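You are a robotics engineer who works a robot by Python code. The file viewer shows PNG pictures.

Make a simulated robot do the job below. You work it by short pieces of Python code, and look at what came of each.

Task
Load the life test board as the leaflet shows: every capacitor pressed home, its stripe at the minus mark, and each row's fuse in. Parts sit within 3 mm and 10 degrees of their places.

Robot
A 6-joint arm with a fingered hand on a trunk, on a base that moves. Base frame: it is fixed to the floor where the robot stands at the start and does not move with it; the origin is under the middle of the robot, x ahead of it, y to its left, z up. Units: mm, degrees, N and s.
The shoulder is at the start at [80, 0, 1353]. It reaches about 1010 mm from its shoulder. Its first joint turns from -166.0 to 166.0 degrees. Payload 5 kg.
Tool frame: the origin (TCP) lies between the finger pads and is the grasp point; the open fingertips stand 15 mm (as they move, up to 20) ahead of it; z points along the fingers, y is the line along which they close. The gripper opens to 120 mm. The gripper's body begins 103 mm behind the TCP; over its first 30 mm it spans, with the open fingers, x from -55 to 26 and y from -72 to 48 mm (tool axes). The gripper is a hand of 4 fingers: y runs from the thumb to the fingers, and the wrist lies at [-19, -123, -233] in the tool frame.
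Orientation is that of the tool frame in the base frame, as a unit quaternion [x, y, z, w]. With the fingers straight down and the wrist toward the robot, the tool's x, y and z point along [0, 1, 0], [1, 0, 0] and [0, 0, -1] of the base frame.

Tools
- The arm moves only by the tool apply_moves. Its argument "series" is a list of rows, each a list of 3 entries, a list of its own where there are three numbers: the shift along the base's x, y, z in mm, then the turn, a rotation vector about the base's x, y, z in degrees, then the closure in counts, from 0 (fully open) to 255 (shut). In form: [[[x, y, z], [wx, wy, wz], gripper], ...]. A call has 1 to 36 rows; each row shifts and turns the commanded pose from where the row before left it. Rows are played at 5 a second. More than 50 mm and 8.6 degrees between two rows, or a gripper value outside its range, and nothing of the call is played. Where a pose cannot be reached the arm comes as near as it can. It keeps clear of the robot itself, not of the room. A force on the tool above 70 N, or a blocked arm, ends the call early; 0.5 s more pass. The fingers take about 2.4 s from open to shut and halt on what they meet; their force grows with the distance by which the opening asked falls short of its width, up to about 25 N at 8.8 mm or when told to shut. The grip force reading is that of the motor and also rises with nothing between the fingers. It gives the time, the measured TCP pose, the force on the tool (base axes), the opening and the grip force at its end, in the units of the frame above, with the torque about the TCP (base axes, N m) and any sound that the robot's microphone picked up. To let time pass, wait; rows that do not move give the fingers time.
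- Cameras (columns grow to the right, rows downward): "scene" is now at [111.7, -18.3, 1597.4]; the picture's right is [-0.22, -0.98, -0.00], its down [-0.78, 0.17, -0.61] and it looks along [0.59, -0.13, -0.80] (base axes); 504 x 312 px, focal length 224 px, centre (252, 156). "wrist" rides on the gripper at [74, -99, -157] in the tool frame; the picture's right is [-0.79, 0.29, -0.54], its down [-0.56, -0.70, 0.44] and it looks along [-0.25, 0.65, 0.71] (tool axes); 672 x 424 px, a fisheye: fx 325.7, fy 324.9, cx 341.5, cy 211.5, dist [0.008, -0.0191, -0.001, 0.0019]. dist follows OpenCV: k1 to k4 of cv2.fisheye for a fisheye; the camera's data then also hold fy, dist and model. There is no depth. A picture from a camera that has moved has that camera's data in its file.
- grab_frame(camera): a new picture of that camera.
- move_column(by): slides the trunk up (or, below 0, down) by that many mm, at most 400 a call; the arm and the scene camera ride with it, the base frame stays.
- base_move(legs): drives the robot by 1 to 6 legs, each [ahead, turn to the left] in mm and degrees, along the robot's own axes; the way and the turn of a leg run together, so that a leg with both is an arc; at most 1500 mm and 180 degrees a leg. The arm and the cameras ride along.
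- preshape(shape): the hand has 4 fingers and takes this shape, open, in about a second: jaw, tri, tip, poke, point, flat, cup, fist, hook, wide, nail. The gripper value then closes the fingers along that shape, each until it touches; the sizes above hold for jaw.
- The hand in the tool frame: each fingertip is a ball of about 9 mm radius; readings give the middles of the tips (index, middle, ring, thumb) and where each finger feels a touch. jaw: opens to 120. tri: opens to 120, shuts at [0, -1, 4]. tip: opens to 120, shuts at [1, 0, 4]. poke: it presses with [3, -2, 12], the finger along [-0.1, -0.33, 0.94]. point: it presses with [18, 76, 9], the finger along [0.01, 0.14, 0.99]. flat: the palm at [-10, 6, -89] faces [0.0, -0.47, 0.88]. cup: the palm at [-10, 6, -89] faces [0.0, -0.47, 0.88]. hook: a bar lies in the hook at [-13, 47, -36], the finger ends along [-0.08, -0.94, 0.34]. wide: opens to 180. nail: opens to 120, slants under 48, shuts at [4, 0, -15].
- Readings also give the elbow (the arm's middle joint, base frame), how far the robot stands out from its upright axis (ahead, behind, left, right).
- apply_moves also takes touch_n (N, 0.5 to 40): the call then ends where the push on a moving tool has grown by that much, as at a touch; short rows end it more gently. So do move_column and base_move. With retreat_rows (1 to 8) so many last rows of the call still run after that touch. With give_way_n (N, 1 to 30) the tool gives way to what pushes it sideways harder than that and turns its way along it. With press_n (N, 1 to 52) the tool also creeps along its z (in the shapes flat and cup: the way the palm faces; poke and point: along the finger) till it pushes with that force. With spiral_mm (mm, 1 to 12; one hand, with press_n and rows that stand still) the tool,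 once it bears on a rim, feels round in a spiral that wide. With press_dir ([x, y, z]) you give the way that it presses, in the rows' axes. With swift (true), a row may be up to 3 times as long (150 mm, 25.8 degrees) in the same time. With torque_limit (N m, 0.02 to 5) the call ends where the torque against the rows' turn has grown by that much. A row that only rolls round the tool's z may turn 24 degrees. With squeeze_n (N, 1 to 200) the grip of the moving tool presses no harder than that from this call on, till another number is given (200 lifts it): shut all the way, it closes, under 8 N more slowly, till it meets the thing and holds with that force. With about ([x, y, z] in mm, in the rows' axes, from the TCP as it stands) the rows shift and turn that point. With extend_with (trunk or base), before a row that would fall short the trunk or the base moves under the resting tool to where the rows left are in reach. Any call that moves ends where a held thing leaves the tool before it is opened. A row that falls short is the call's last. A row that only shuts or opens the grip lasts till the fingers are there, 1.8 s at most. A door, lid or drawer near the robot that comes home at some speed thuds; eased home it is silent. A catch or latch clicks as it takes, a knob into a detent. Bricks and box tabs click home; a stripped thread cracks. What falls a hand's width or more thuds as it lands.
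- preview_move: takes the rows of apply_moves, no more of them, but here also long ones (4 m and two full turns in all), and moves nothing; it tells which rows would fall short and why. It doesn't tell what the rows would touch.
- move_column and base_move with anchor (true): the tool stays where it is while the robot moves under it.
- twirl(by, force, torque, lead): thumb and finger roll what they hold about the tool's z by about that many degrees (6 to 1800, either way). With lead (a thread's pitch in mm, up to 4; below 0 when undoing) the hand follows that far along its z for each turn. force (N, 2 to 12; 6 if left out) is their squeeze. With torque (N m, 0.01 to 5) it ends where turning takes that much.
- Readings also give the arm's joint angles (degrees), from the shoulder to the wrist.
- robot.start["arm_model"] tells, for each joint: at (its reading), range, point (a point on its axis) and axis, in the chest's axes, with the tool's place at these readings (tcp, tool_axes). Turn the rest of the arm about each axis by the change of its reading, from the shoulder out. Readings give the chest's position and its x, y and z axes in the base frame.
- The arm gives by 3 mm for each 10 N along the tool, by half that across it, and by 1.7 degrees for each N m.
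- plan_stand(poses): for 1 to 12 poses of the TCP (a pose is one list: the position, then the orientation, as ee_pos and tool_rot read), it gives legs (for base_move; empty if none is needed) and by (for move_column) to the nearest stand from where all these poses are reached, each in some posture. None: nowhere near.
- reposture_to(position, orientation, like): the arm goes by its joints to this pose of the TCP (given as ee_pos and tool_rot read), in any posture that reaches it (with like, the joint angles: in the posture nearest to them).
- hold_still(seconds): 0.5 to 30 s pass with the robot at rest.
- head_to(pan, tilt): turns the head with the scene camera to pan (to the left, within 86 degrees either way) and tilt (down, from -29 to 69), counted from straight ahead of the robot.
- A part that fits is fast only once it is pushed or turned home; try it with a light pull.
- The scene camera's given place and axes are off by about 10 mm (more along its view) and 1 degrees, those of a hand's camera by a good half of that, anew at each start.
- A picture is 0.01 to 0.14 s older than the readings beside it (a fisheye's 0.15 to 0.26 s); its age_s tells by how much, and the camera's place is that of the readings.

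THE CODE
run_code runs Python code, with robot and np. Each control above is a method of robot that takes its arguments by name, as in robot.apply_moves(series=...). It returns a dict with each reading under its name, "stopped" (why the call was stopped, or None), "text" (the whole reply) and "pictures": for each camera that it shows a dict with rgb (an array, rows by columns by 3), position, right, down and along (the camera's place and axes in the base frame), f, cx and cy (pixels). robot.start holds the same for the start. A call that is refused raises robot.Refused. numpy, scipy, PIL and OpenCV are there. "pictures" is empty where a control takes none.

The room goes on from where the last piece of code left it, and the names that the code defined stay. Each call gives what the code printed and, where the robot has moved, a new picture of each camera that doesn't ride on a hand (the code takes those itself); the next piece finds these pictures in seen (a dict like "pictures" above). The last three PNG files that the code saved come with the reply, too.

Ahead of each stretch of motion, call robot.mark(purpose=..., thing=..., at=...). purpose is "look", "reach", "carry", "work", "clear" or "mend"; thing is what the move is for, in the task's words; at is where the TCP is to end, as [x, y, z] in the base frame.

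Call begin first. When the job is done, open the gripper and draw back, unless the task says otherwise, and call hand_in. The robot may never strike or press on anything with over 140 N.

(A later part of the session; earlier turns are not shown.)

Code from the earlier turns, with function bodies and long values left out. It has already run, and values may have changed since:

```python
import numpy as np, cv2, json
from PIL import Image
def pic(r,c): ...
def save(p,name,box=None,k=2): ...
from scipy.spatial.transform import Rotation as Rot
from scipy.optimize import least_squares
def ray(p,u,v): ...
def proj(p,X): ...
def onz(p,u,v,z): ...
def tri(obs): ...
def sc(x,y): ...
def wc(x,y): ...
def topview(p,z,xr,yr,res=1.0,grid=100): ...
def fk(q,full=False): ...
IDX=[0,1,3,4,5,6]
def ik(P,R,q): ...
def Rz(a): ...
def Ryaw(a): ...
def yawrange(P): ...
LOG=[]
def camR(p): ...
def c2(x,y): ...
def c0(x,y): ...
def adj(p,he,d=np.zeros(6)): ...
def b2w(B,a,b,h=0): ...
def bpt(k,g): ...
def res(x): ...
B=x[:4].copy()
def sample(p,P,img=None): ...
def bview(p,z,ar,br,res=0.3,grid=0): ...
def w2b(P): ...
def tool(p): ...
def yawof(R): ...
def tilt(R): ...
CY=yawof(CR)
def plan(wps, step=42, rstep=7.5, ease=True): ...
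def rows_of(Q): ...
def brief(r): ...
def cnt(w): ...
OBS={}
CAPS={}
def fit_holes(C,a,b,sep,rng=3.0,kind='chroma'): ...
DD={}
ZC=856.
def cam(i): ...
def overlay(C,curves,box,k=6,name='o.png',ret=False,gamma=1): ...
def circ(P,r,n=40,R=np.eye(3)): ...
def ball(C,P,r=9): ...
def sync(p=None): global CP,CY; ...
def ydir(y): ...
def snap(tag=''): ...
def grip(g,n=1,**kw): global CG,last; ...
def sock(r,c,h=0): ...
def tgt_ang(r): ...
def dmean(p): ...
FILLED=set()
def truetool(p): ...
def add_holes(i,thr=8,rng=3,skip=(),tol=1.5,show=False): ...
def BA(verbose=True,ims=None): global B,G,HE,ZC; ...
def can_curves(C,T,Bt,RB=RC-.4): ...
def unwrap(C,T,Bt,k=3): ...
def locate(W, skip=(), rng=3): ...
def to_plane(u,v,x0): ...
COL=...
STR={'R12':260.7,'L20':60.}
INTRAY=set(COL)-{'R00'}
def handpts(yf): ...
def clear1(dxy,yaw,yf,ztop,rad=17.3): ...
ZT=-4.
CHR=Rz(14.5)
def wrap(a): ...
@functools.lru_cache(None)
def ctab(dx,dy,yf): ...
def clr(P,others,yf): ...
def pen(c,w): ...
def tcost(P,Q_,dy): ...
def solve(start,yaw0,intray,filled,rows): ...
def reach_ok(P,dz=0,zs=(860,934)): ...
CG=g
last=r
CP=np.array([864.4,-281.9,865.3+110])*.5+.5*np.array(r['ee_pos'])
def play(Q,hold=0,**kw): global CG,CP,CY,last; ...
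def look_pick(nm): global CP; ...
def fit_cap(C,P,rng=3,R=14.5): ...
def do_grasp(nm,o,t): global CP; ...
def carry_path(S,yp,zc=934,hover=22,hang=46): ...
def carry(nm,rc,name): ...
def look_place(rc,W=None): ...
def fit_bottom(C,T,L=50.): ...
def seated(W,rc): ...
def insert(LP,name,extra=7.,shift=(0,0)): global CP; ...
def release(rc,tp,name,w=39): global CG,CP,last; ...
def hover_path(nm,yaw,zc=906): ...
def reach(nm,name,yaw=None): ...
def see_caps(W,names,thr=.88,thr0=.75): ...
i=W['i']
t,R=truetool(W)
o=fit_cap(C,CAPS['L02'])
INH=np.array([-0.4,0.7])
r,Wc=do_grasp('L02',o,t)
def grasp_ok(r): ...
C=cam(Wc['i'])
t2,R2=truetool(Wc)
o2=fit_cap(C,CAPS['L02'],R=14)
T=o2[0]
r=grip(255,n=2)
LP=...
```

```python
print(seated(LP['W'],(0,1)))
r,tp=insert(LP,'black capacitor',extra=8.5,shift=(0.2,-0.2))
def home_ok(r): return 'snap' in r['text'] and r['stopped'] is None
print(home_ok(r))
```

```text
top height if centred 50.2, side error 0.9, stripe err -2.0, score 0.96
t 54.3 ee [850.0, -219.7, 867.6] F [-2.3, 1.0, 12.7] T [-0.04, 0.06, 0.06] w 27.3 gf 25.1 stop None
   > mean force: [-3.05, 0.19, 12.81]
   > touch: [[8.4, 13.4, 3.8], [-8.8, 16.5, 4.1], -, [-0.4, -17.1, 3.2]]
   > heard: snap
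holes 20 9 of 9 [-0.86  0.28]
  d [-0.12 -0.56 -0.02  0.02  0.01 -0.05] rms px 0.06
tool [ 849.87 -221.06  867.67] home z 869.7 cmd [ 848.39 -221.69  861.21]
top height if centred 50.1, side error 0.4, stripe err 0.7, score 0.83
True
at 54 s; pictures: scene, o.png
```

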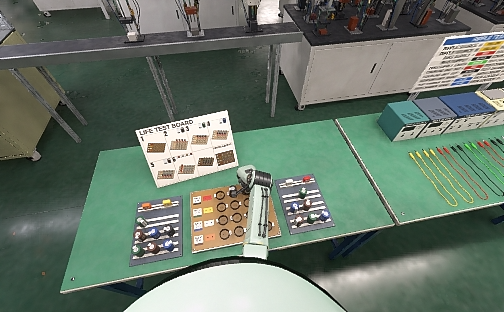

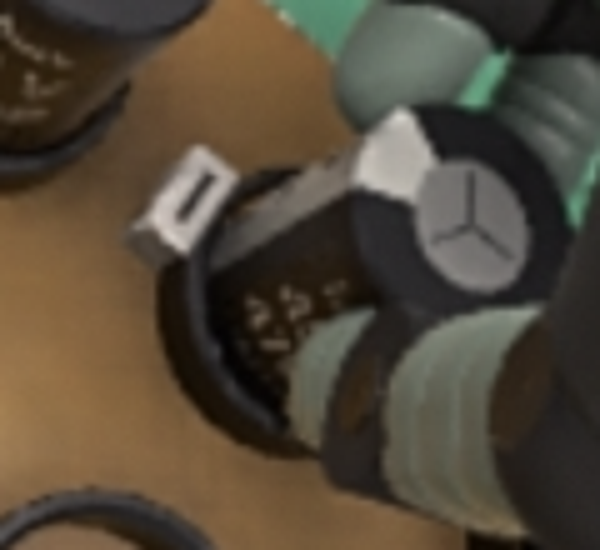

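```python
release((0,2),tp,'black capacitor')
c,PLAN=solve(CP,CY,INTRAY,FILLED,[0,1,2,3]); print(c,len(PLAN))
for s in PLAN: print(s[0],s[1],[float(v) for v in s[2:]])
def do_grasp(nm,o,t):
    global CP,CG,last
    CP=t.copy(); P=o[0]-Ryaw(CY)@np.r_[INH,0]; P[2]=ZC+ZT
    Q=np.array([np.r_[CP,CY,CG]]+[np.r_[CP[:2]+(P[:2]-CP[:2])*f,CP[2]+(P[2]-CP[2])*h,CY,CG] for f,h in((.8,.2),(1,.6),(1,1))]+[np.r_[P,CY,CG],np.r_[P,CY,255]])
    r=play(Q,hold=2); W=snap('closed '+nm); print(r['fingertips'])
    STR[nm]=o[1]; return r,W
def look_place(rc,W=None):
    if W is None: W=snap('hover socket'); locate(W,skip=[rc])
    C=cam(W['i']); t,R=truetool(W)
    o=fit_cap(C,t+R@np.r_[INH,ZT-1.2],rng=3,R=14); T=o[0]; Bt=T-[0,0,50]; S=sock(*rc)
    print('in hand',R.T@(T-t),'stripe err',round(wrap(o[1]-tgt_ang(rc[0])),1),'score',round(o[2],2),'top-socket',(T-S),'tool-cmd',t-CP,'tilt',tilt(R))
    cur=[(c[0],(255,0,0)) for c in can_curves(C,T,Bt)]+[(circ(T,9.2,24),(0,255,0)),(circ(sock(*rc,11),21.5),(255,255,0)),(T+np.outer(np.arange(10,18),ydir(o[1])),(0,255,255))]
    a=overlay(C,cur,(260,235,375,340),5,ret=True,gamma=.7); b=np.array(Image.fromarray(W['rgb'][:,:400]).resize((495,525),Image.BICUBIC))
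    Image.fromarray(np.hstack([b,a])).save('o.png')
    return dict(W=W,t=t,T=T,Bt=Bt,err=wrap(o[1]-tgt_ang(rc[0])),rc=rc)
def look_pick(nm):
    W=snap('hover '+nm); i=W['i']; DD[i]=dmean(W)
    see_caps(W,sorted(INTRAY)); locate(W)
    C=cam(i); t,R=truetool(W)
    o=fit_cap(C,CAPS[nm],rng=3,R=14)
    print(nm,'at',o[0],'off model',(o[0]-CAPS[nm])[:2],'stripe',round(o[1],1),'was',round(STR[nm],1),'score',np.round(o[2:],2),'| tool-cmd',t-CP,'yaw',round(yawof(R),2),round(CY,2),tilt(R))
    cur=[(circ(o[0],9.2,24),(0,255,0)),(circ(o[0],17,36),(255,255,0)),(o[0]+np.outer(np.arange(10,18),ydir(o[1])),(255,0,0))]
    a=overlay(C,cur,(270,240,380,346),4,ret=True,gamma=.8)
    Image.fromarray(np.hstack([W['rgb'],a])).save('h.png')
    return W,o
W,o=reach(PLAN[0][0],'black capacitor')
```

```text
t 55.9 ee [848.5, -221.2, 868.8] F [0.2, 0.2, -0.2] T [-0.04, 0.01, -0.02] w 39.7 gf 0.0 stop None
301.6503508445788 13
L12 (0, 0) [45.0, 54.5, 8.8, 18.2]
L20 (1, 1) [70.0, -55.2, 7.1, 15.6]
R01 (1, 3) [-15.0, -78.7, 6.7, 32.5]
R21 (1, 2) [-30.0, -27.2, 3.5, 2.2]
L00 (1, 0) [40.0, 78.9, 6.8, 6.2]
L22 (2, 0) [150.0, -49.7, 5.7, 14.7]
L11 (2, 1) [-15.0, -36.1, 6.7, 7.8]
R22 (2, 3) [20.0, 63.3, 19.6, 9.1]
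R10 (2, 2) [65.0, -33.8, 9.8, 3.2]
R11 (3, 3) [-25.0, -89.7, 21.8, 32.9]
R20 (3, 2) [-85.0, 71.9, 40.0, 9.2]
L21 (3, 0) [85.0, -49.6, 11.6, 14.7]
L10 (3, 1) [-40.0, 60.7, 40.0, 3.5]
12 45.0 every row is in reach
t 58.8 ee [648.7, 91.5, 887.8] F [0.3, -0.9, 1.0] T [-0.01, 0.03, -0.04] w 39.3 gf 0.2 stop None
   > mean force: [-0.04, 0.28, -0.03]
[-27.3, -0.3, 0.0, 94.4, 2.2, -57.0, -3.8]
  caps L00 [0.6 2.5] 244/244 | L10 [0.4 3. ] 183/182 | L11 [0.5 2.5] 123/124 | L12 [0.8 2. ] 94/93 | L20 [0.  3.1] 47/48 | L21 [0.  2.2] 56/58 | L22 [0.2 1.5] 303/303
holes 21 2 of 2 [-0.62  1.01]
  d [ 0.35 -1.11 -1.98  0.01 -0.18 -0.  ] rms px 0.17
L12 at [644.84  89.65 863.28] off model [0.16 0.23] stripe 93.8 was 93.5 score [0.9  0.88] | tool-cmd [ 3.98 -0.01 -1.48] yaw 44.95 45.0 [ 0.06 -0.35]
at 59 s; pictures: scene, h.png
```

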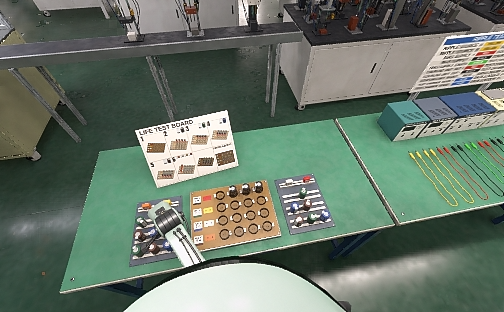

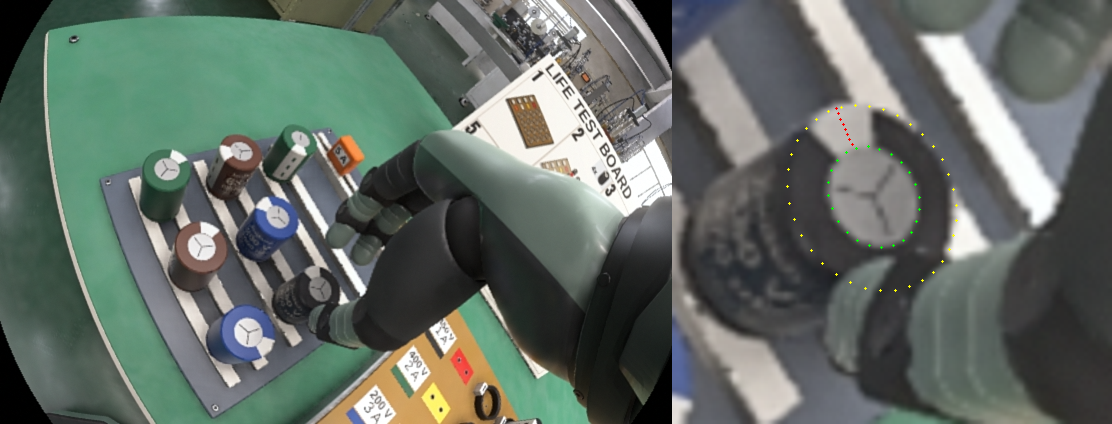

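```python
print(last['fingertips'],CG,[ (p['tag'],np.round(np.array(p['tips'])[[0,1,3],1],1).tolist()) for p in LOG if p['tag'].startswith('hover') and 'socket' not in p['tag'] and 's03' not in p['tag']])
BA()
i=W['i'];C=cam(i);t,R=truetool(W);o=fit_cap(C,CAPS['L12']);print(o,t)
```

```text
[[11.8, 30.3, 4.9], [-11.6, 29.9, 5.4], [-33.3, -9.7, -64.8], [-0.4, -31.2, 4.1]] 163.62499999999997 [('hover1', [34.4, 33.9, -34.9]), ('hover R12', [30.0, 29.7, -30.8]), ('hover L02', [29.8, 28.8, -31.8]), ('hover L12', [30.3, 29.9, -31.2])]
B [ 752.84 -212.71  824.1    12.91] [0.36 0.33 1.06 0.08]
G [  61.98   61.96   10.   -154.83   18.8  -222.89  132.56  129.62 -129.89]
HE [  1.24   0.44 -14.84   0.61   0.17   0.21] [0.52 0.47 0.79 0.06 0.05 0.07]
ZC 863.28 1.05 rms 0.51
 d 18 [ 0.41 -0.26  0.08  0.01 -0.   -0.02] 6
 d 19 [ 0.9  -0.02 -0.76  0.04  0.02 -0.06] 10
 d 20 [-0.12 -0.2   0.13  0.02  0.02 -0.04] 9
 d 21 [ 0.29 -0.03 -0.99 -0.04 -0.04  0.04] 9
(array([644.75,  90.59, 863.28]), np.float64(93.75636953172072), np.float64(0.8990327224778516), np.float64(0.8799672378452617)) [648.22  90.42 886.47]
at 59 s; pictures: none, as the robot has not moved
```

```python
def hover_path(nm,yaw,zc=906):
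    P=CAPS[nm].copy(); H=np.r_[P[:2],ZC+24]; d=H-CP; d[2]=0; u=d/np.linalg.norm(d); dy=yaw-CY; k=min(1,abs(dy)/60)*np.sign(dy)
    wps=[(np.r_[CP[:2],CP[2]+24],CY,CG),(np.r_[CP[:2]+u[:2]*16,zc],CY+4*k,CG),
         (np.r_[H[:2]-u[:2]*18,zc-6],yaw-5*k,CG),(H,yaw,CG)]
    Q=plan(wps,step=44,rstep=8.2); Q[4:,4]=round(cnt(43.5)); return Q
def pick_carry(nm,W,name):
    i=W['i'];C=cam(i);t,R=truetool(W);o=fit_cap(C,CAPS[nm],R=14)
    if o[3]<.7 or np.linalg.norm(o[0]-CAPS[nm])>3: print('unsure of the can',o); return None
    r,Wc=do_grasp(nm,o,t)
    if not grasp_ok(r):
        r=grip(255,n=2)
    if not grasp_ok(r):
        save(snap('grip?'),'o.png',(230,200,450,400),4); print('grip not even'); return None
    return carry(nm,[s[1] for s in PLAN if s[0]==nm][0],name)
LP=pick_carry('L12',W,'black capacitor')
```

```text
t 61.4 ee [642.5, 91.2, 860.3] F [0.3, -0.9, 0.1] T [0.01, 0.0, 0.01] w 25.9 gf 17.4 stop None
   > mean force: [-0.01, 0.17, -0.09]
   > touch: [[8.2, 15.5, 5.5], [-7.7, 17.6, 5.2], -, [-1.1, -16.1, 3.0]]
[[12.6, 21.9, 5.0], [-11.0, 23.6, 5.2], [-33.0, -7.3, -74.0], [-0.1, -22.8, 3.5]]
10 54.2 every row is in reach
t 64.0 ee [819.7, -100.5, 894.6] F [0.4, -0.1, -1.0] T [0.02, -0.03, 0.0] w 25.1 gf 24.8 stop None
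   > mean force: [0.12, 0.13, -0.69]
   > touch: [[8.0, 15.8, 4.7], [-8.7, 17.7, 4.2], -, [-1.1, -14.7, 3.5]]
[8.2, 13.4, 0.0, 78.5, 28.6, -67.7, -53.2]
holes 23 8 of 8 [1.  0.6]
  d [-0.56  0.47  0.62  0.07  0.01 -0.08] rms px 0.13
in hand [-1.36  2.26 -5.2 ] stripe err 2.6 score 0.81 top-socket [-1.57  2.54 75.24] tool-cmd [-3.25  1.82  2.04] tilt [-0.26 -0.04]
at 64 s; pictures: scene, o.png
```

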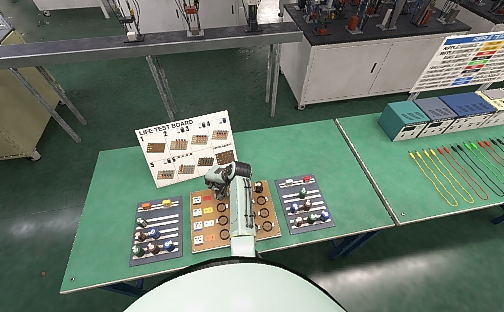

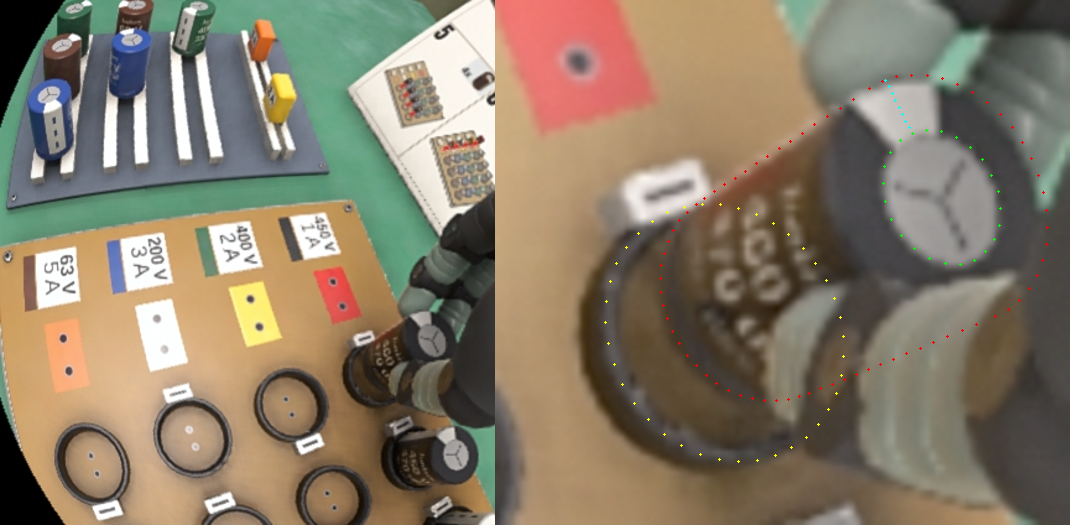

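```python
NAMES=['black capacitor','green capacitor','blue capacitor','brown capacitor']
def insert(LP,name,extra=8.,shift=(0,0)):
    global CP
    rc=LP['rc'];S=sock(*rc);CP=LP['t'].copy(); d=S-LP['T']; d[:2]+=shift; drop=LP['T'][2]-S[2]-50
    y=CY-LP['err']; xy=CP[:2]+d[:2]; zh=CP[2]-drop
    hs=[drop-3,drop-7,13,9,6,3,.5,-2,-4.5,-extra]; hs=[h for k,h in enumerate(hs) if k<2 or h<hs[1]-1.5]
    Q=np.array([np.r_[CP,CY,255]]+[np.r_[CP[:2]+d[:2]*(.8 if k==0 else 1),zh+h,CY+(y-CY)*(.8 if k==0 else 1),255] for k,h in enumerate(hs)])
    robot.mark(purpose='work',thing=name,at=[float(xy[0]),float(xy[1]),float(zh)])
    r=play(Q,hold=3,touch_n=22)
    W=snap('pressed'); locate(W,skip=[rc]); t,R=truetool(W); print('tool',t,'home z',round(zh,1),'cmd',CP); s=seated(W,rc); print(s)
    h=float(s.split('centred ')[1].split(',')[0]); e=float(s.split('stripe err ')[1].split(',')[0])
    ok=home_ok(r) and abs(h-50)<1.5 and abs(e)<6
    if not ok: save(W,'o.png',(255,232,375,342),5)
    return ok,t
def nxt(): return [s for s in PLAN if s[0] in INTRAY][0]
def finish_and_next(LP,**kw):
    global W,o,tp
    rc=LP['rc']; ok,tp=insert(LP,NAMES[rc[0]],**kw)
    if not ok: print('NOT HOME?'); return False
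    release(rc,tp,NAMES[rc[0]])
    if INTRAY:
        s=nxt(); print('next',s[0],s[1]); W,o=reach(s[0],NAMES[COL[s[0]]])
    return True
finish_and_next(LP)
```

```text
t 66.9 ee [821.3, -103.4, 868.5] F [-1.2, 2.4, 14.0] T [0.07, 0.0, 0.08] w 25.7 gf 24.7 stop None
   > mean force: [-2.19, 2.6, 13.83]
   > touch: [[7.9, 14.6, 4.5], [-8.6, 18.4, 3.7], -, [-2.4, -14.7, 2.5]]
   > heard: snap
holes 24 8 of 8 [0.68 0.36]
  d [-1.16  0.72  0.08 -0.01 -0.01  0.  ] rms px 0.13
tool [ 821.34 -102.95  868.41] home z 868.9 cmd [ 820.24 -102.38  860.9 ]
top height if centred 51.6, side error 1.6, stripe err -0.9, score 0.82
NOT HOME?
at 67 s; pictures: scene, o.png
```

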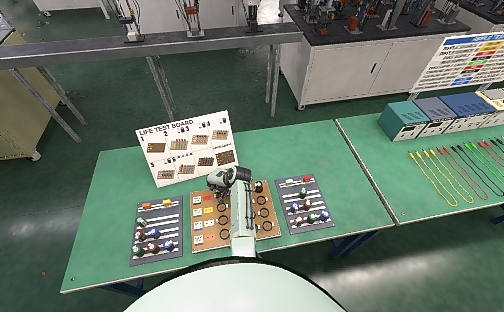

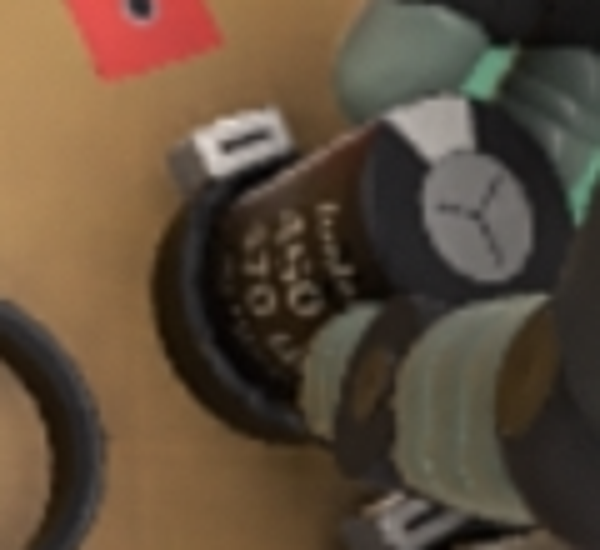

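```python
W=LOG[-1];C=cam(W['i']);print(fit_cap(C,sock(0,0,50),R=14)[0]-sock(0,0,50))
release((0,0),tp,'black capacitor')
W=snap('released'); locate(W); C=cam(W['i'])
for rc in [(0,0),(0,1)]:
    print(rc,fit_cap(C,sock(*rc,50),R=14)[0]-sock(*rc,50),seated(W,rc))
T=sock(0,0,50)
overlay(C,[(c[0],(255,0,0)) for c in can_curves(C,T,T-[0,0,50])]+[(circ(T,9.2,24),(0,255,0)),(circ(sock(0,0,11),21.5),(255,255,0))],(265,232,385,342),7,gamma=.7)
```

```text
[ 1.77 -1.13  0.  ]
t 68.5 ee [819.8, -105.2, 870.1] F [-0.6, -0.9, 1.1] T [0.01, 0.0, 0.02] w 40.9 gf 0.1 stop None
holes 25 8 of 8 [0.96 0.22]
  d [-0.31  1.02  0.35  0.04 -0.03 -0.01] rms px 0.12
(0, 0) [ 0.08 -2.06  0.  ] top height if centred 49.4, side error 2.0, stripe err -2.5, score 0.94
(0, 1) [ 0.16 -0.5   0.  ] top height if centred 50.3, side error 0.5, stripe err -101.8, score 0.91
at 69 s; pictures: scene, o.png
```

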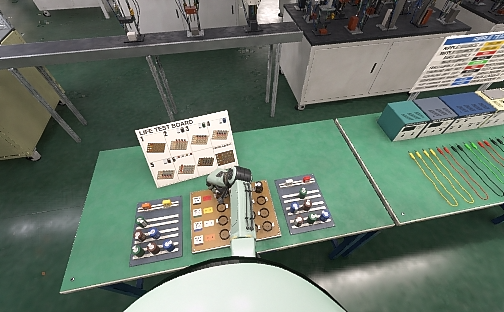

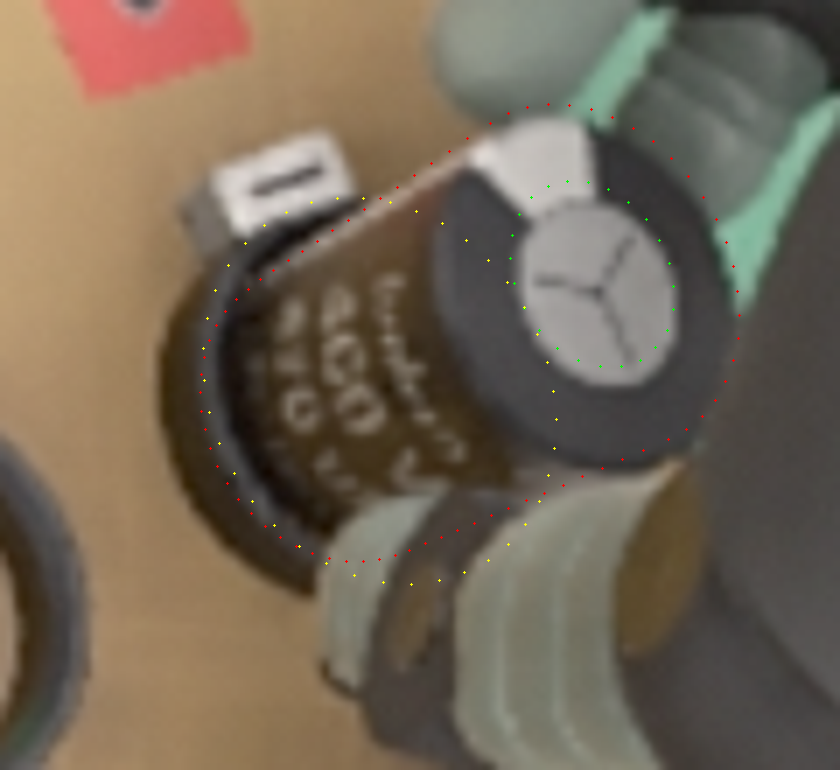

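```python
s=nxt(); print(s); W,o=reach(s[0],NAMES[COL[s[0]]])
```

```text
('L20', (1, 1), np.float64(70.0), np.float64(-55.2), np.float64(7.1), np.float64(15.6))
12 70.0 every row is in reach
t 71.4 ee [559.7, 193.4, 889.5] F [0.5, -0.5, 1.0] T [0.03, -0.01, -0.01] w 44.0 gf 0.0 stop None
   > mean force: [0.14, 0.1, -0.51]
[-39.3, 4.5, 0.0, 89.3, 11.3, -58.3, -18.7]
  caps L20 [-0.1  0.3] 47/48 | L21 [-0. -0.] 55/58
  d [ 0.7   0.37 -1.21 -0.   -0.   -0.01] rms px 0.05
L20 at [557.24 193.66 863.28] off model [0.   0.05] stripe 47.2 was 48.1 score [0.95 0.9 ] | tool-cmd [ 2.78 -0.46  1.92] yaw 69.81 70.0 [0.08 0.1 ]
at 71 s; pictures: scene, h.png
```

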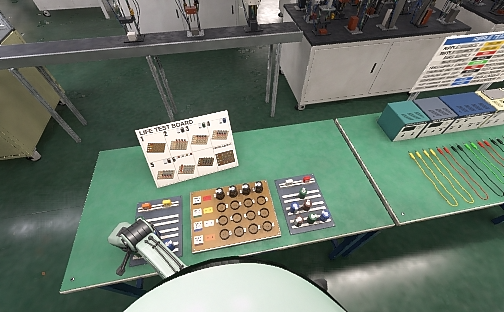

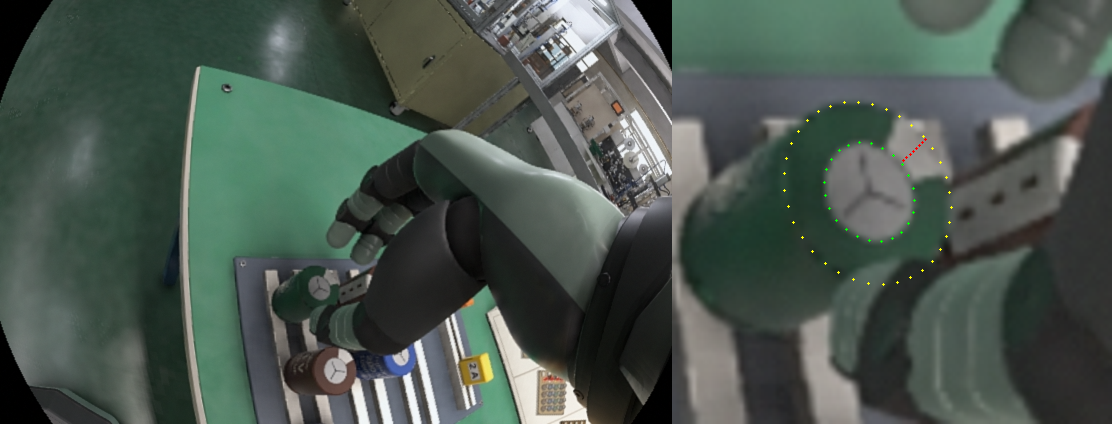

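```python
def bias(P): return np.array([2.8*np.clip((P[1]+130)/230,0,1),0,0])
def hover_path(nm,yaw,zc=906):
    P=CAPS[nm].copy(); H=np.r_[P[:2],ZC+24]-bias(P)+bias(CP); d=H-CP; d[2]=0; u=d/np.linalg.norm(d); dy=yaw-CY; k=min(1,abs(dy)/60)*np.sign(dy)
    wps=[(np.r_[CP[:2],CP[2]+24],CY,CG),(np.r_[CP[:2]+u[:2]*16,zc],CY+4*k,CG),
         (np.r_[H[:2]-u[:2]*18,zc-6],yaw-5*k,CG),(H,yaw,CG)]
    Q=plan(wps,step=44,rstep=8.2); Q[4:,4]=round(cnt(43.5)); return Q
def carry_path(S,yp,zc=934,hover=22,hang=46):
    H=S-Ryaw(yp)@np.array([-1.2,1.7,0])-bias(S)+bias(CP); H[2]=B[2]+hover+hang; d=H-CP; d[2]=0; u=d/np.linalg.norm(d); dy=yp-CY
    k=min(1,abs(dy)/60)
    wps=[(CP+[0,0,22],CY,255),(np.r_[CP[:2]+u[:2]*3,zc-22],CY+np.sign(dy)*8*k,255),(np.r_[CP[:2]+u[:2]*18,zc],CY+np.sign(dy)*15*k,255),
         (np.r_[H[:2]-u[:2]*14,zc],yp-np.sign(dy)*13*k,255),(np.r_[H[:2]-u[:2]*2,zc-18],yp-np.sign(dy)*6*k,255),(H,yp,255)]
    return plan(wps,step=44,rstep=8.2)
INH=np.array([-0.7,1.0])
LP=pick_carry('L20',W,'green capacitor')
if LP:
    for rc in sorted(FILLED): print(rc,seated(LP['W'],rc))
```

```text
t 74.1 ee [552.0, 190.3, 858.6] F [-0.1, 0.5, -0.8] T [-0.01, -0.03, -0.01] w 27.1 gf 19.6 stop None
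   > mean force: [0.28, -0.01, -0.19]
   > touch: [[6.9, 11.3, 4.2], [-10.5, 15.9, 3.9], -, [-2.3, -17.8, 2.6]]
[[10.4, 17.4, 3.7], [-12.1, 21.9, 4.6], [-33.1, -9.1, -72.5], [0.5, -24.0, 2.7]]
18 -54.3 every row is in reach
t 78.3 ee [778.3, -176.6, 887.1] F [-0.2, 0.0, 0.0] T [0.01, 0.02, -0.02] w 23.4 gf 24.8 stop None
   > mean force: [0.12, -0.05, -0.74]
   > touch: [[7.8, 11.5, 3.9], [-10.8, 15.7, 3.8], -, [-2.4, -17.3, 3.4]]
[-9.1, 7.7, 0.0, 85.1, -36.3, -85.0, 78.7]
holes 28 4 of 4 [-1.56  1.72]
  d [-0.68 -1.79  0.61 -0.05  0.03  0.04] rms px 0.08
in hand [-5.55  0.94 -5.2 ] stripe err -2.8 score 0.88 top-socket [-3.23 -5.93 69.11] tool-cmd [-2.06 -4.01 -4.09] tilt [ 0.05 -0.01]
(0, 0) top height if centred 54.0, side error 1.1, stripe err -2.2, score 0.96
(0, 1) top height if centred 51.1, side error 0.0, stripe err -0.9, score 0.96
(0, 2) top height if centred 49.5, side error 0.1, stripe err -1.5, score 0.95
(0, 3) top height if centred 49.4, side error 0.2, stripe err -0.2, score 0.94
at 78 s; pictures: scene, o.png
```

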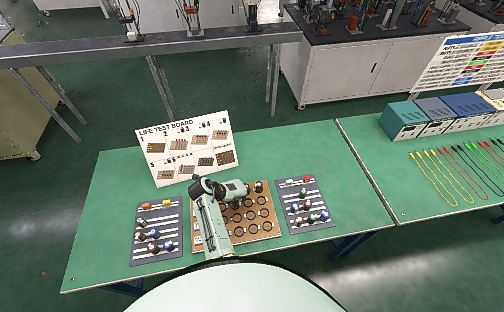

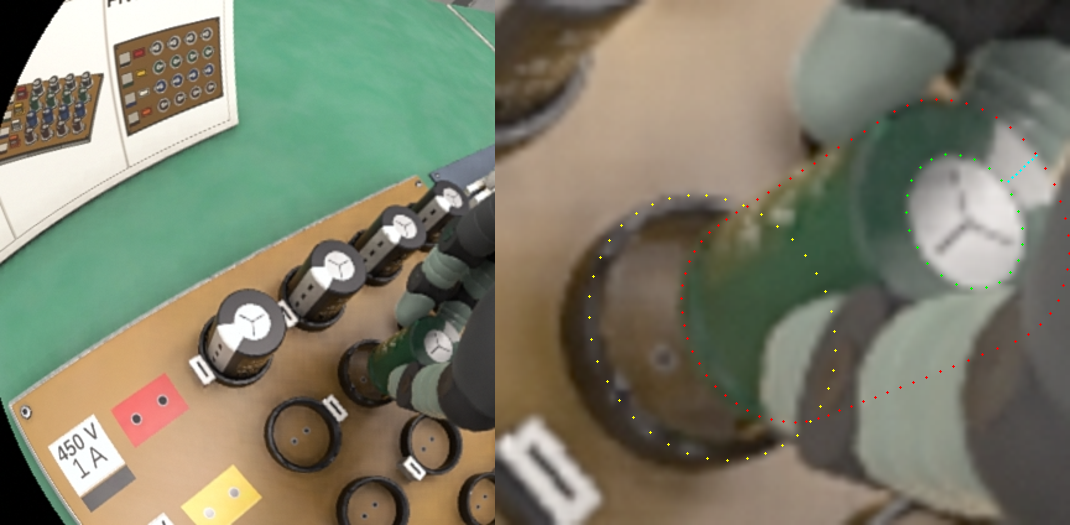

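```python
print(last['text'])
for p in LOG[13:]:
    if p['tag'].startswith('closed') and p['i'] not in DD or (p['tag'].startswith('closed') and not any(k[0]==p['i'] for k in OBS)):
        DD[p['i']]=dmean(p); see_caps(p,[n for n in CAPS if n in INTRAY]); locate(p)
cum=np.zeros(3)
for p in LOG[13:]:
    t,R=truetool(p); e=t-p['cmd']
    print(p['i'],p['tag'].ljust(13),'yaw',round(p['cy_']),'true',t,'e',e,'chain',e+cum,'ee-true',p['ee']-t,sum(k[0]==p['i'] for k in OBS))
    if p['tag'].startswith('hover'): cum=cum+e
def top_obs(i,rc):
    C=cam(i);o=fit_cap(C,sock(*rc,50),R=14);return (C,*proj(C,o[0]))
X,e=tri([top_obs(25,(0,0)),top_obs(28,(0,0))]);print(X-sock(0,0),e)
X,e=tri([top_obs(19,(0,1)),top_obs(28,(0,1))]);print(X-sock(0,1),e)
```

```text
time: 78.3
ee_pos: [778.3, -176.6, 887.1]
tool_rot: [0.952, 0.305, -0.001, 0.001]
ft_force: [-0.2, 0.0, 0.0]
mean force: [0.12, -0.05, -0.74]
wrist_torque: [0.01, 0.02, -0.02]
gripper_width: 23.4
grasp_force: 24.8
shape: tri
fingertips: [[11.8, 15.6, 4.1], [-12.1, 21.9, 4.6], [-33.3, -4.9, -78.0], [0.5, -24.0, 2.7]]
touch: [[7.8, 11.5, 3.9], [-10.8, 15.7, 3.8], -, [-2.4, -17.3, 3.4]]
joint angles: [-9.1, 7.7, 0.0, 85.1, -36.3, -85.0, 78.7]
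elbow: [375.0, -223.2, 1142.0]
joints allow a turn about the tool's z of: [100.0, -230.0]
trunk travel left (down, up): [-821.0, 19.0]
robot x, y, heading: [215.1, -281.9, 14.8]
stands out: [615.0, 296.0, 338.0, 338.0]
chest position: [216.0, -281.8, 1541.0]
chest axes: [[0.9682, 0.2501, -0.0005], [-0.2501, 0.9682, -0.0001], [0.0004, 0.0003, 1.0]]
head pan, tilt: [-12.6, 52.7]
  caps R01 [ 0.3 -0.7] 345/347 | R11 [ 0.5 -0.5] 347/348 | R21 [ 0.6 -0.3] 278/280
  d [0.49 0.19 0.99 0.01 0.01 0.07] rms px 0.05
  caps L00 [0.5 1. ] 245/244 | L10 [0.6 1.3] 184/182 | L11 [0.7 1.2] 123/124 | L21 [0.6 1.1] 57/58 | L22 [0.5 0.9] 303/303
holes 22 2 of 2 [-0.05  1.04]
  d [-0.17 -0.61 -0.56  0.07 -0.05  0.02] rms px 0.08
  caps L11 [-0.3 -0.4] 124/124
  d [ 0.45  0.1   1.45  0.01 -0.01  0.01] rms px 0.0
13 hover R12     yaw -110 true [ 793.45 -559.56  886.12] e [-0.2   1.96 -1.02] chain [-0.2   1.96 -1.02] ee-true [1.25 0.06 1.58] 3
14 closed R12    yaw -110 true [ 795.24 -562.46  858.44] e [ 0.87 -0.18 -0.43] chain [ 0.67  1.78 -1.45] ee-true [ 0.66 -1.04  0.06] 3
15 hover socket  yaw 92 true [ 836.62 -164.27  890.28] e [-0.08 -2.28 -1.84] chain [-0.28 -0.32 -2.86] ee-true [0.38 0.07 0.32] 19
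16 pressed       yaw 97 true [ 836.39 -163.47  868.12] e [0.44 0.   5.66] chain [ 0.16 -0.32  2.8 ] ee-true [ 0.11 -0.93  0.68] 15
17 hover L02     yaw 105 true [707.53 104.63 888.42] e [1.01 0.66 1.38] chain [ 0.73  0.34 -1.48] ee-true [-1.13 -0.43  0.58] 8
18 closed L02    yaw 105 true [703.97 101.31 859.99] e [-0.95 -1.44  0.71] chain [-0.22 -1.1  -0.77] ee-true [-0.57  0.79  0.31] 6
19 hover socket  yaw 20 true [ 847.41 -222.66  892.18] e [-2.08 -0.4  -0.02] chain [-1.35 -0.06 -1.5 ] ee-true [ 0.49 -0.04  1.42] 10
20 pressed       yaw 22 true [ 849.85 -220.68  867.8 ] e [1.45 1.01 6.59] chain [0.11 0.95 5.09] ee-true [ 0.15  0.98 -0.2 ] 9
21 hover L12     yaw 45 true [648.22  90.42 886.47] e [ 3.54  1.   -0.81] chain [ 2.19  0.95 -2.31] ee-true [0.48 1.08 1.33] 9
22 closed L12    yaw 45 true [642.03  89.89 859.5 ] e [-1.93 -0.5   0.22] chain [ 0.26  0.44 -2.09] ee-true [0.47 1.31 0.8 ] 7
23 hover socket  yaw 54 true [818.67 -99.84 894.14] e [-3.25  1.82  2.04] chain [-1.07  2.76 -0.27] ee-true [ 1.03 -0.66  0.46] 8
24 pressed       yaw 52 true [ 821.34 -102.95  868.41] e [ 1.1  -0.57  7.51] chain [0.04 2.2  7.24] ee-true [-0.04 -0.45  0.09] 8
25 released      yaw 52 true [ 819.15 -104.44  868.99] e [-1.09 -2.06  0.29] chain [-2.15  0.71  0.02] ee-true [ 0.65 -0.76  1.11] 8
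26 hover L20     yaw 70 true [560.03 193.14 889.2 ] e [ 2.78 -0.46  1.92] chain [1.72 2.31 1.65] ee-true [-0.33  0.26  0.3 ] 2
27 closed L20    yaw 70 true [551.72 190.84 857.48] e [-4.52 -2.12 -1.79] chain [-2.8   0.19 -0.14] ee-true [ 0.28 -0.54  1.12] 1
28 hover socket  yaw -54 true [ 776.84 -177.51  888.01] e [-2.06 -4.01 -4.09] chain [-0.34 -1.7  -2.44] ee-true [ 1.46  0.91 -0.91] 4
[ 0.26 -2.01 49.78] [array([0., 0.]), array([-0.,  0.])]
[ 0.46 -0.81 49.83] [array([ 0., -0.]), array([-0.,  0.])]
at 78 s; pictures: none, as the robot has not moved
```

```python
CH2=np.array([215,-282.6,1542.])
def qpath(Q,q):
    out=[]
    for r_ in Q:
        q,ok=ik(CHR.T@(r_[:3]-CH2),Ryaw(r_[3]-14.5),q); out.append(q.copy())
    return np.array(out)
def jacw(q):
    p,r,pts,axs=fk(q,True)
    return np.array([np.r_[CHR@np.cross(axs[i],p-pts[i])*np.pi/180,CHR@axs[i]] for i in IDX]).T
segs=[];cum=np.zeros(3);Y=[]
sv=(CP.copy(),CY,CG)
q=np.array([20.9,11.4,0,80,7.7,-60,-12.3])
prev=dict(cmd=np.array([863,-282,973.]),cy_=5.7,tag='released')
for p in LOG[13:]:
    t,R=truetool(p); e=t-p['cmd']
    a=truetool(prev)[0] if prev['tag'].startswith('hover') else prev['cmd']; b=p['cmd']; ya,yb=prev['cy_'],p['cy_']
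    CP=a.copy();CY=ya; d=b-a;d[2]=0;u=d/(np.linalg.norm(d)+1e-9);dy=yb-ya;k=min(1,abs(dy)/60)*np.sign(dy)
    if p['tag']=='hover socket': Q=plan([(a+[0,0,22],ya,0),(np.r_[b[:2]-u[:2]*18,934],yb-13*k,0),(np.r_[b[:2]-u[:2]*3,914],yb-6*k,0),(b,yb,0)],step=44,rstep=8.2)
    elif p['tag'].startswith('hover'): Q=plan([(a+[0,0,24],ya,0),(np.r_[b[:2]-u[:2]*18,900],yb-5*k,0),(b,yb,0)],step=44,rstep=8.2)
    else: Q=np.array([np.r_[a,ya,0],np.r_[b[:2],a[2]+.3*(b[2]-a[2]),yb,0],np.r_[b,yb,0]])
    qs=qpath(Q,q);q=qs[-1]
    segs.append((p['tag'],qs,jacw(q),np.r_[e+cum,Rot.from_matrix(R@Ryaw(yb).T).as_rotvec(degrees=True)]))
    if p['tag'].startswith('hover'): cum=cum+e
    prev=p
CP,CY,CG=sv; CUM=cum-e
def pred(x):
    s=np.zeros(6);out=[]
    for tag,qs,J,y in segs:
        for dq in np.diff(qs,axis=0)[:,IDX]: s=np.clip(s-dq,-abs(x[:6]),abs(x[:6]))
        out.append(J@(s*np.sign(x[:6]))+x[6:12])
    return np.array(out)
Yv=np.array([s[3] for s in segs]); Wt=np.array([[0 if s[0]=='pressed' else 1]*3+[0 if s[0]=='pressed' else 5]*3 for s in segs])
s=least_squares(lambda x:((pred(x)-Yv)*Wt).ravel(),np.r_[np.full(6,.1),np.zeros(6)])
m=Wt[:,0]>0; print(s.x, 'sd before',Yv[m].std(0),'after',(pred(s.x)-Yv)[m].std(0))
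```

```text
[ 0.09 -0.05 -0.09 -0.   -0.07  0.02 -0.7   0.75 -0.92  0.01 -0.05  0.01] sd before [1.36 1.26 1.19 0.17 0.11 0.11] after [1.16 0.88 1.17 0.17 0.11 0.14]
at 78 s; pictures: none, as the robot has not moved
```

```python
CP=CP-CUM+np.array([-.3,.7,-1.1]); print(CP,LP['t'])
ALPHA=.3
def bias(P): return np.zeros(3)
W=LP['W'];C=cam(W['i']);T=LP['T']
a=overlay(C,[(c[0],(255,0,0)) for c in can_curves(C,T,T-[0,0,50])],(280,240,380,335),6,ret=True,gamma=.6)
b=overlay(C,[],(280,240,380,335),6,ret=True,gamma=.6)
Image.fromarray(np.hstack([a,b])).save('o.png')
def do_grasp(nm,o,t):
    global CP,CG,last
    CP=CP+ALPHA*(t-CP); P=o[0]-Ryaw(CY)@np.r_[INH,0]; P[2]=ZC+ZT
    Q=np.array([np.r_[CP,CY,CG]]+[np.r_[CP[:2]+(P[:2]-CP[:2])*f,CP[2]+(P[2]-CP[2])*h,CY,CG] for f,h in((.8,.2),(1,.6),(1,1))]+[np.r_[P,CY,CG],np.r_[P,CY,255]])
    r=play(Q,hold=2); W=snap('closed '+nm); print(r['fingertips'])
    DD[W['i']]=dmean(W); see_caps(W,sorted(INTRAY-{nm})); locate(W); tt=truetool(W)[0]; print('tool-cmd',tt-CP)
    global ZIN; ZIN=tt[2]-ZC-.6
    STR[nm]=o[1]; return r,W
ZIN=-5.8-.6
def look_place(rc,W=None):
    if W is None: W=snap('hover socket'); locate(W,skip=[rc])
    C=cam(W['i']); t,R=truetool(W)
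    o=fit_cap(C,t+R@np.r_[INH,.5*ZIN+.5*(ZT-1.2)],rng=4.5,R=14); T=o[0]; Bt=T-[0,0,50]; S=sock(*rc)
    print('in hand',R.T@(T-t),'stripe err',round(wrap(o[1]-tgt_ang(rc[0])),1),'score',np.round(o[2:],2),'top-socket',(T-S),'tool-cmd',t-CP,'tilt',tilt(R))
    cur=[(c[0],(255,0,0)) for c in can_curves(C,T,Bt)]+[(circ(T,9.2,24),(0,255,0)),(circ(sock(*rc,11),21.5),(255,255,0)),(T+np.outer(np.arange(10,18),ydir(o[1])),(0,255,255))]
    a=overlay(C,cur,(260,235,375,340),5,ret=True,gamma=.7); b=np.array(Image.fromarray(W['rgb'][:,:400]).resize((495,525),Image.BICUBIC))
    Image.fromarray(np.hstack([b,a])).save('o.png')
    return dict(W=W,t=t,T=T,Bt=Bt,err=wrap(o[1]-tgt_ang(rc[0])),rc=rc)
def insert(LP,name,extra=8.,shift=(0,0)):
    global CP
    rc=LP['rc'];S=sock(*rc);CP=CP+ALPHA*(LP['t']-CP); y=CY-LP['err']
    h=Rz(-LP['err'])@(LP['T']-LP['t']); goal=S+[0,0,50]-h; goal[:2]+=shift; d=goal-CP; drop=-d[2]; zh=goal[2]
    hs=[drop-3,drop-7,13,9,6,3,.5,-2,-4.5,-extra]; hs=[v for k,v in enumerate(hs) if k<2 or v<hs[1]-1.5]
    Q=np.array([np.r_[CP,CY,255]]+[np.r_[CP[:2]+d[:2]*(.8 if k==0 else 1),zh+v,CY+(y-CY)*(.8 if k==0 else 1),255] for k,v in enumerate(hs)])
    robot.mark(purpose='work',thing=name,at=[float(v) for v in goal])
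    r=play(Q,hold=3,touch_n=22)
    W=snap('pressed'); locate(W,skip=[rc]); t,R=truetool(W); print('tool-goal',t-goal); s=seated(W,rc); print(s)
    e3=fit_cap(cam(W['i']),sock(*rc,50),R=14); off=e3[0]-sock(*rc,50); print('top off',off[:2])
    ok=home_ok(r) and np.linalg.norm(off)<2.5 and abs(wrap(e3[1]-tgt_ang(rc[0])))<6
    if not ok: save(W,'o.png',(255,232,375,342),5)
    return ok,t
LP2=look_place((1,1),W)
Image.fromarray(np.hstack([a,b])).save('o.png')
```

```text
[ 776.88 -175.11  889.35] [ 776.84 -177.51  888.01]
in hand [-5.22  0.54 -5.8 ] stripe err -2.9 score [0.88 0.78] top-socket [-3.2  -5.41 69.71] tool-cmd [-0.04 -2.4  -1.34] tilt [ 0.05 -0.01]
at 78 s; pictures: o.png
```

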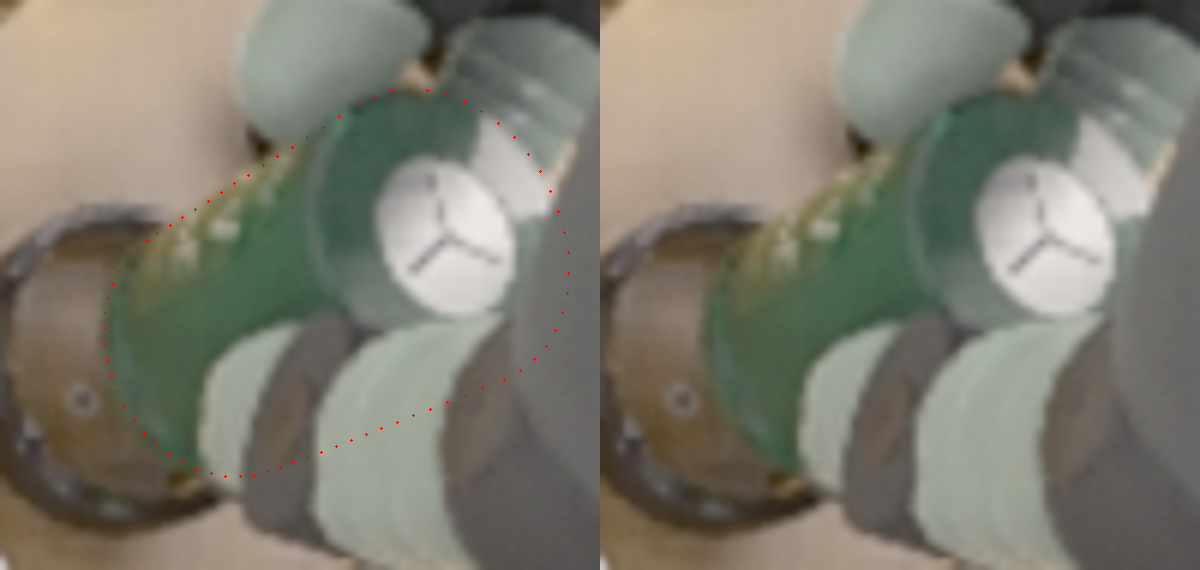

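```python
def release(rc,tp,name,w=39):
    global CP,CG,last
    up=max(0,tp[2]-CP[2]+.3); g=int(round(cnt(w)))
    robot.mark(purpose='clear',thing=name,at=[float(v) for v in CP+[0,0,up]])
    r=robot.apply_moves(series=[[[0,0,float(up)],[0,0,0],255],[[0,0,0],[0,0,0],g]]); last=r; brief(r)
    CP=CP+[0,0,up]; CG=g; FILLED.add(rc); return r
LP=LP2
ok,tp=insert(LP,'green capacitor'); print(ok)
```

```text
t 80.9 ee [781.1, -171.7, 866.7] F [1.3, -1.0, 11.7] T [-0.07, 0.0, -0.04] w 24.3 gf 24.4 stop None
   > mean force: [1.86, -0.92, 11.54]
   > touch: [[6.3, 12.5, 3.8], [-10.6, 15.6, 4.3], -, [-1.8, -17.7, 3.6]]
   > heard: snap
holes 29 4 of 4 [-0.01  0.75]
  d [-0.68 -0.37  0.93  0.    0.01 -0.03] rms px 0.04
tool-goal [ 0.68  0.3  -2.26]
top height if centred 48.9, side error 0.1, stripe err 2.4, score 0.85
top off [0.11 0.94]
True
at 81 s; pictures: scene
```

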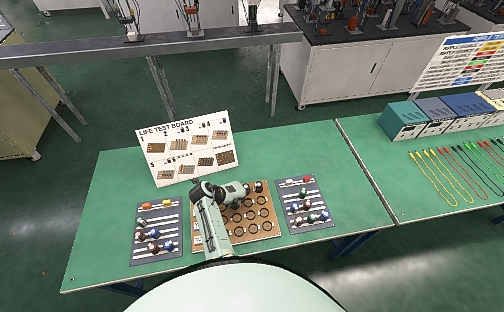

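```python
release((1,1),tp,'green capacitor')
c,PLAN=solve(CP,CY,INTRAY,FILLED,[1,2,3]); print(c,len(PLAN))
for s in PLAN: print(s[0],s[1],[float(v) for v in s[2:]])
s=nxt(); W,o=reach(s[0],NAMES[COL[s[0]]])
```

```text
t 82.6 ee [778.2, -170.9, 865.8] F [0.1, 0.7, 0.6] T [0.02, -0.03, -0.02] w 39.5 gf 0.0 stop None
256.64118887939645 11
R01 (1, 3) [-15.0, -78.8, 7.5, 32.5]
R21 (1, 2) [-30.0, -27.2, 3.5, 2.2]
L00 (1, 0) [40.0, 78.9, 7.1, 6.2]
L22 (2, 0) [150.0, -49.7, 5.7, 15.2]
L11 (2, 1) [-15.0, -36.1, 7.5, 7.8]
R22 (2, 3) [20.0, 63.2, 19.6, 9.1]
R10 (2, 2) [65.0, -33.8, 9.8, 3.2]
R11 (3, 3) [-25.0, -89.7, 21.8, 33.6]
R20 (3, 2) [-85.0, 71.9, 40.0, 9.3]
L21 (3, 0) [85.0, -49.6, 11.6, 15.1]
L10 (3, 1) [-40.0, 60.6, 40.0, 3.5]
11 -15.0 every row is in reach
t 85.3 ee [840.5, -486.8, 888.8] F [0.0, -1.7, -0.9] T [-0.03, 0.01, -0.03] w 43.1 gf 0.0 stop None
   > mean force: [0.41, -0.18, -0.32]
[41.2, 13.7, 0.0, 77.0, 8.8, -54.6, -14.3]
  caps R01 [0.1 0.2] 347/347 | R10 [-0.3  0.4] 200/202 | R11 [-0.1  0.2] 346/348
holes 30 2 of 2 [-0.55  0.14]
  d [ 0.58 -0.22  0.06  0.02  0.03  0.03] rms px 0.13
R01 at [ 840.96 -489.78  863.28] off model [ 0.1 -0. ] stripe 347.5 was 346.7 score [0.93 0.9 ] | tool-cmd [-0.53  2.18  0.67] yaw -14.97 -15.0 [ 0.25 -0.  ]
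at 85 s; pictures: scene, h.png
```

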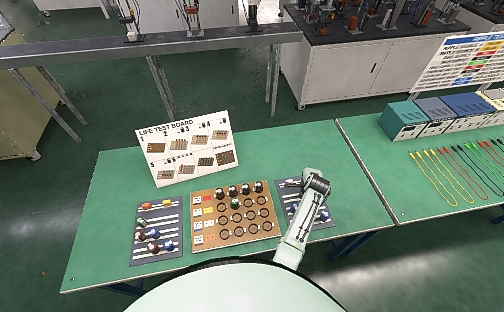

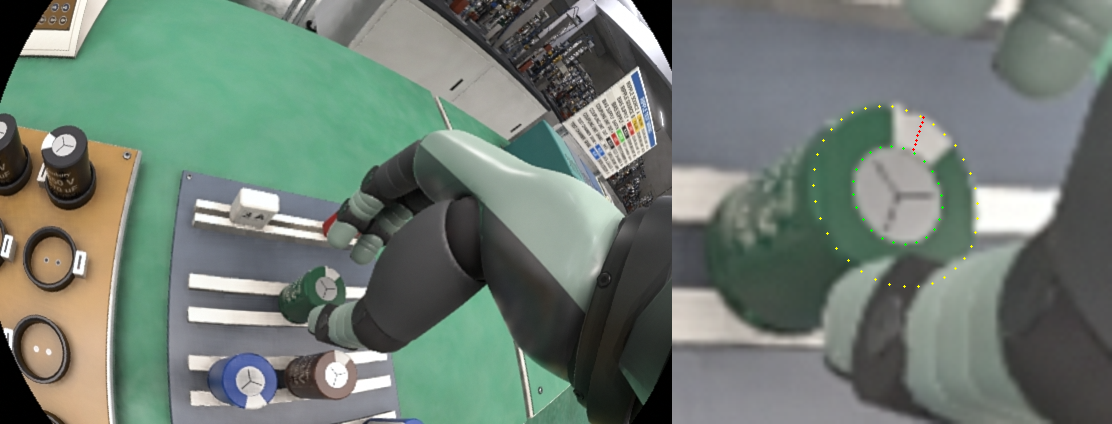

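```python
LP=pick_carry('R01',W,'green capacitor')
```

```text
t 87.9 ee [839.9, -488.8, 859.5] F [0.1, -1.0, -0.9] T [-0.05, 0.04, -0.02] w 27.4 gf 17.8 stop None
   > mean force: [0.23, -0.22, 0.27]
   > touch: [[7.6, 17.7, 3.7], [-8.8, 18.7, 5.1], -, [-1.4, -15.1, 2.6]]
[[11.7, 22.3, 4.0], [-12.5, 23.2, 5.4], [-33.6, -7.9, -70.8], [0.7, -22.7, 2.6]]
  caps R10 [-0.3 -0.3] 201/202 | R11 [ 0.2 -0.4] 346/348
holes 31 2 of 2 [ 0.01 -0.37]
  d [ 0.35  0.26  0.22 -0.   -0.   -0.09] rms px 0.18
tool-cmd [-0.25  0.14 -0.56]
11 -79.6 every row is in reach
t 90.6 ee [804.0, -295.8, 892.9] F [-0.3, -0.4, -0.7] T [0.01, 0.01, -0.03] w 27.0 gf 17.5 stop None
   > mean force: [-0.09, -0.26, -0.95]
   > touch: [[6.8, 17.0, 3.8], [-8.0, 18.8, 5.2], -, [-0.9, -14.8, 3.1]]
[4.3, 14.0, 0.0, 77.4, -37.0, -90.9, 89.2]
holes 32 3 of 3 [ 0.6 -0.5]
  d [ 0.46 -0.3   0.04  0.01 -0.01 -0.05] rms px 0.06
in hand [-0.35  2.86 -5.18] stripe err 1.0 score [0.84 0.78] top-socket [ 0.38 -0.85 73.54] tool-cmd [-0.64  0.14  0.36] tilt [ 0.03 -0.23]
at 91 s; pictures: scene, o.png
```

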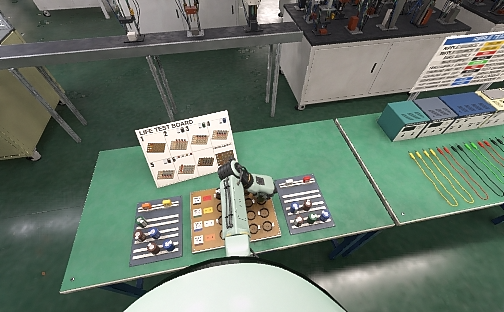

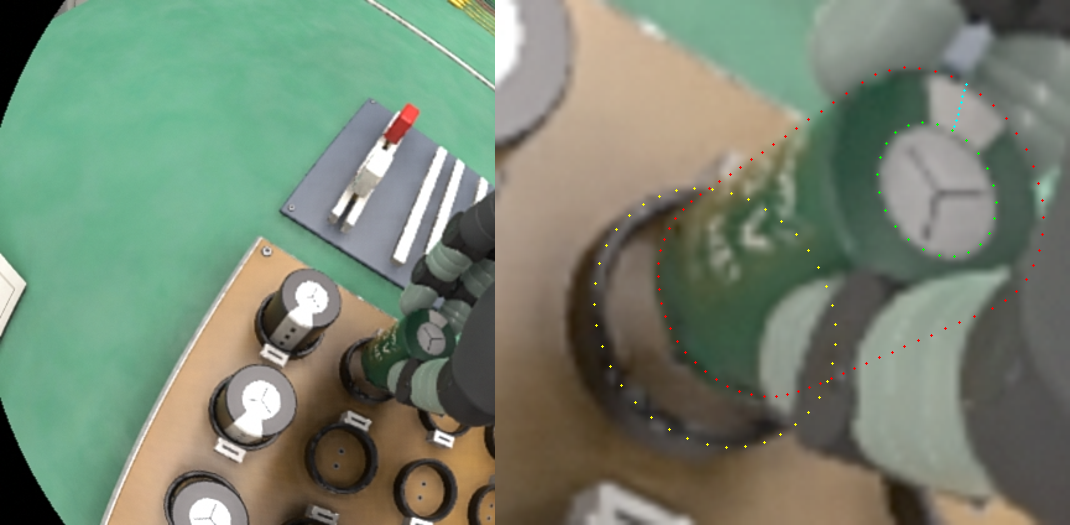

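```python
finish_and_next(LP)
```

```text
t 93.4 ee [805.4, -295.1, 868.4] F [1.6, -0.3, 10.4] T [-0.03, -0.04, 0.05] w 27.6 gf 25.1 stop None
   > mean force: [1.34, -1.0, 11.73]
   > touch: [[7.3, 17.0, 3.9], [-8.4, 18.5, 4.0], -, [-0.6, -15.0, 3.4]]
   > heard: snap
holes 33 3 of 3 [1.   0.24]
  d [-0.62 -0.02 -0.35  0.03  0.   -0.03] rms px 0.03
tool-goal [ 0.63 -0.33 -1.32]
top height if centred 49.1, side error 0.4, stripe err 0.0, score 0.85
top off [0.66 0.5 ]
t 95.1 ee [802.4, -293.3, 868.8] F [0.7, -0.1, -0.3] T [0.0, 0.06, -0.05] w 39.4 gf 0.1 stop None
next R21 (1, 2)
9 -30.0 every row is in reach
t 97.4 ee [720.5, -519.4, 889.6] F [-0.3, -0.3, -0.1] T [-0.01, -0.01, 0.0] w 43.6 gf 0.0 stop None
   > mean force: [0.36, -0.57, -0.42]
[48.6, -0.4, 0.0, 94.8, 2.8, -57.4, -4.6]
  caps R10 [ 0.5 -0.4] 202/202 | R11 [ 0.9 -0.8] 346/348 | R20 [ 0.1 -0.3] 127/126 | R21 [ 0.3 -1. ] 280/280
holes 34 2 of 2 [-0.43  0.  ]
  d [ 0.07 -0.73 -1.59  0.06  0.02 -0.06] rms px 0.13
R21 at [ 720.26 -517.7   863.28] off model [ 0.07 -0.11] stripe 280.1 was 280.1 score [0.91 0.87] | tool-cmd [ 0.77 -1.24  0.94] yaw -30.21 -30.0 [ 0.12 -0.04]
at 97 s; pictures: scene, h.png
```

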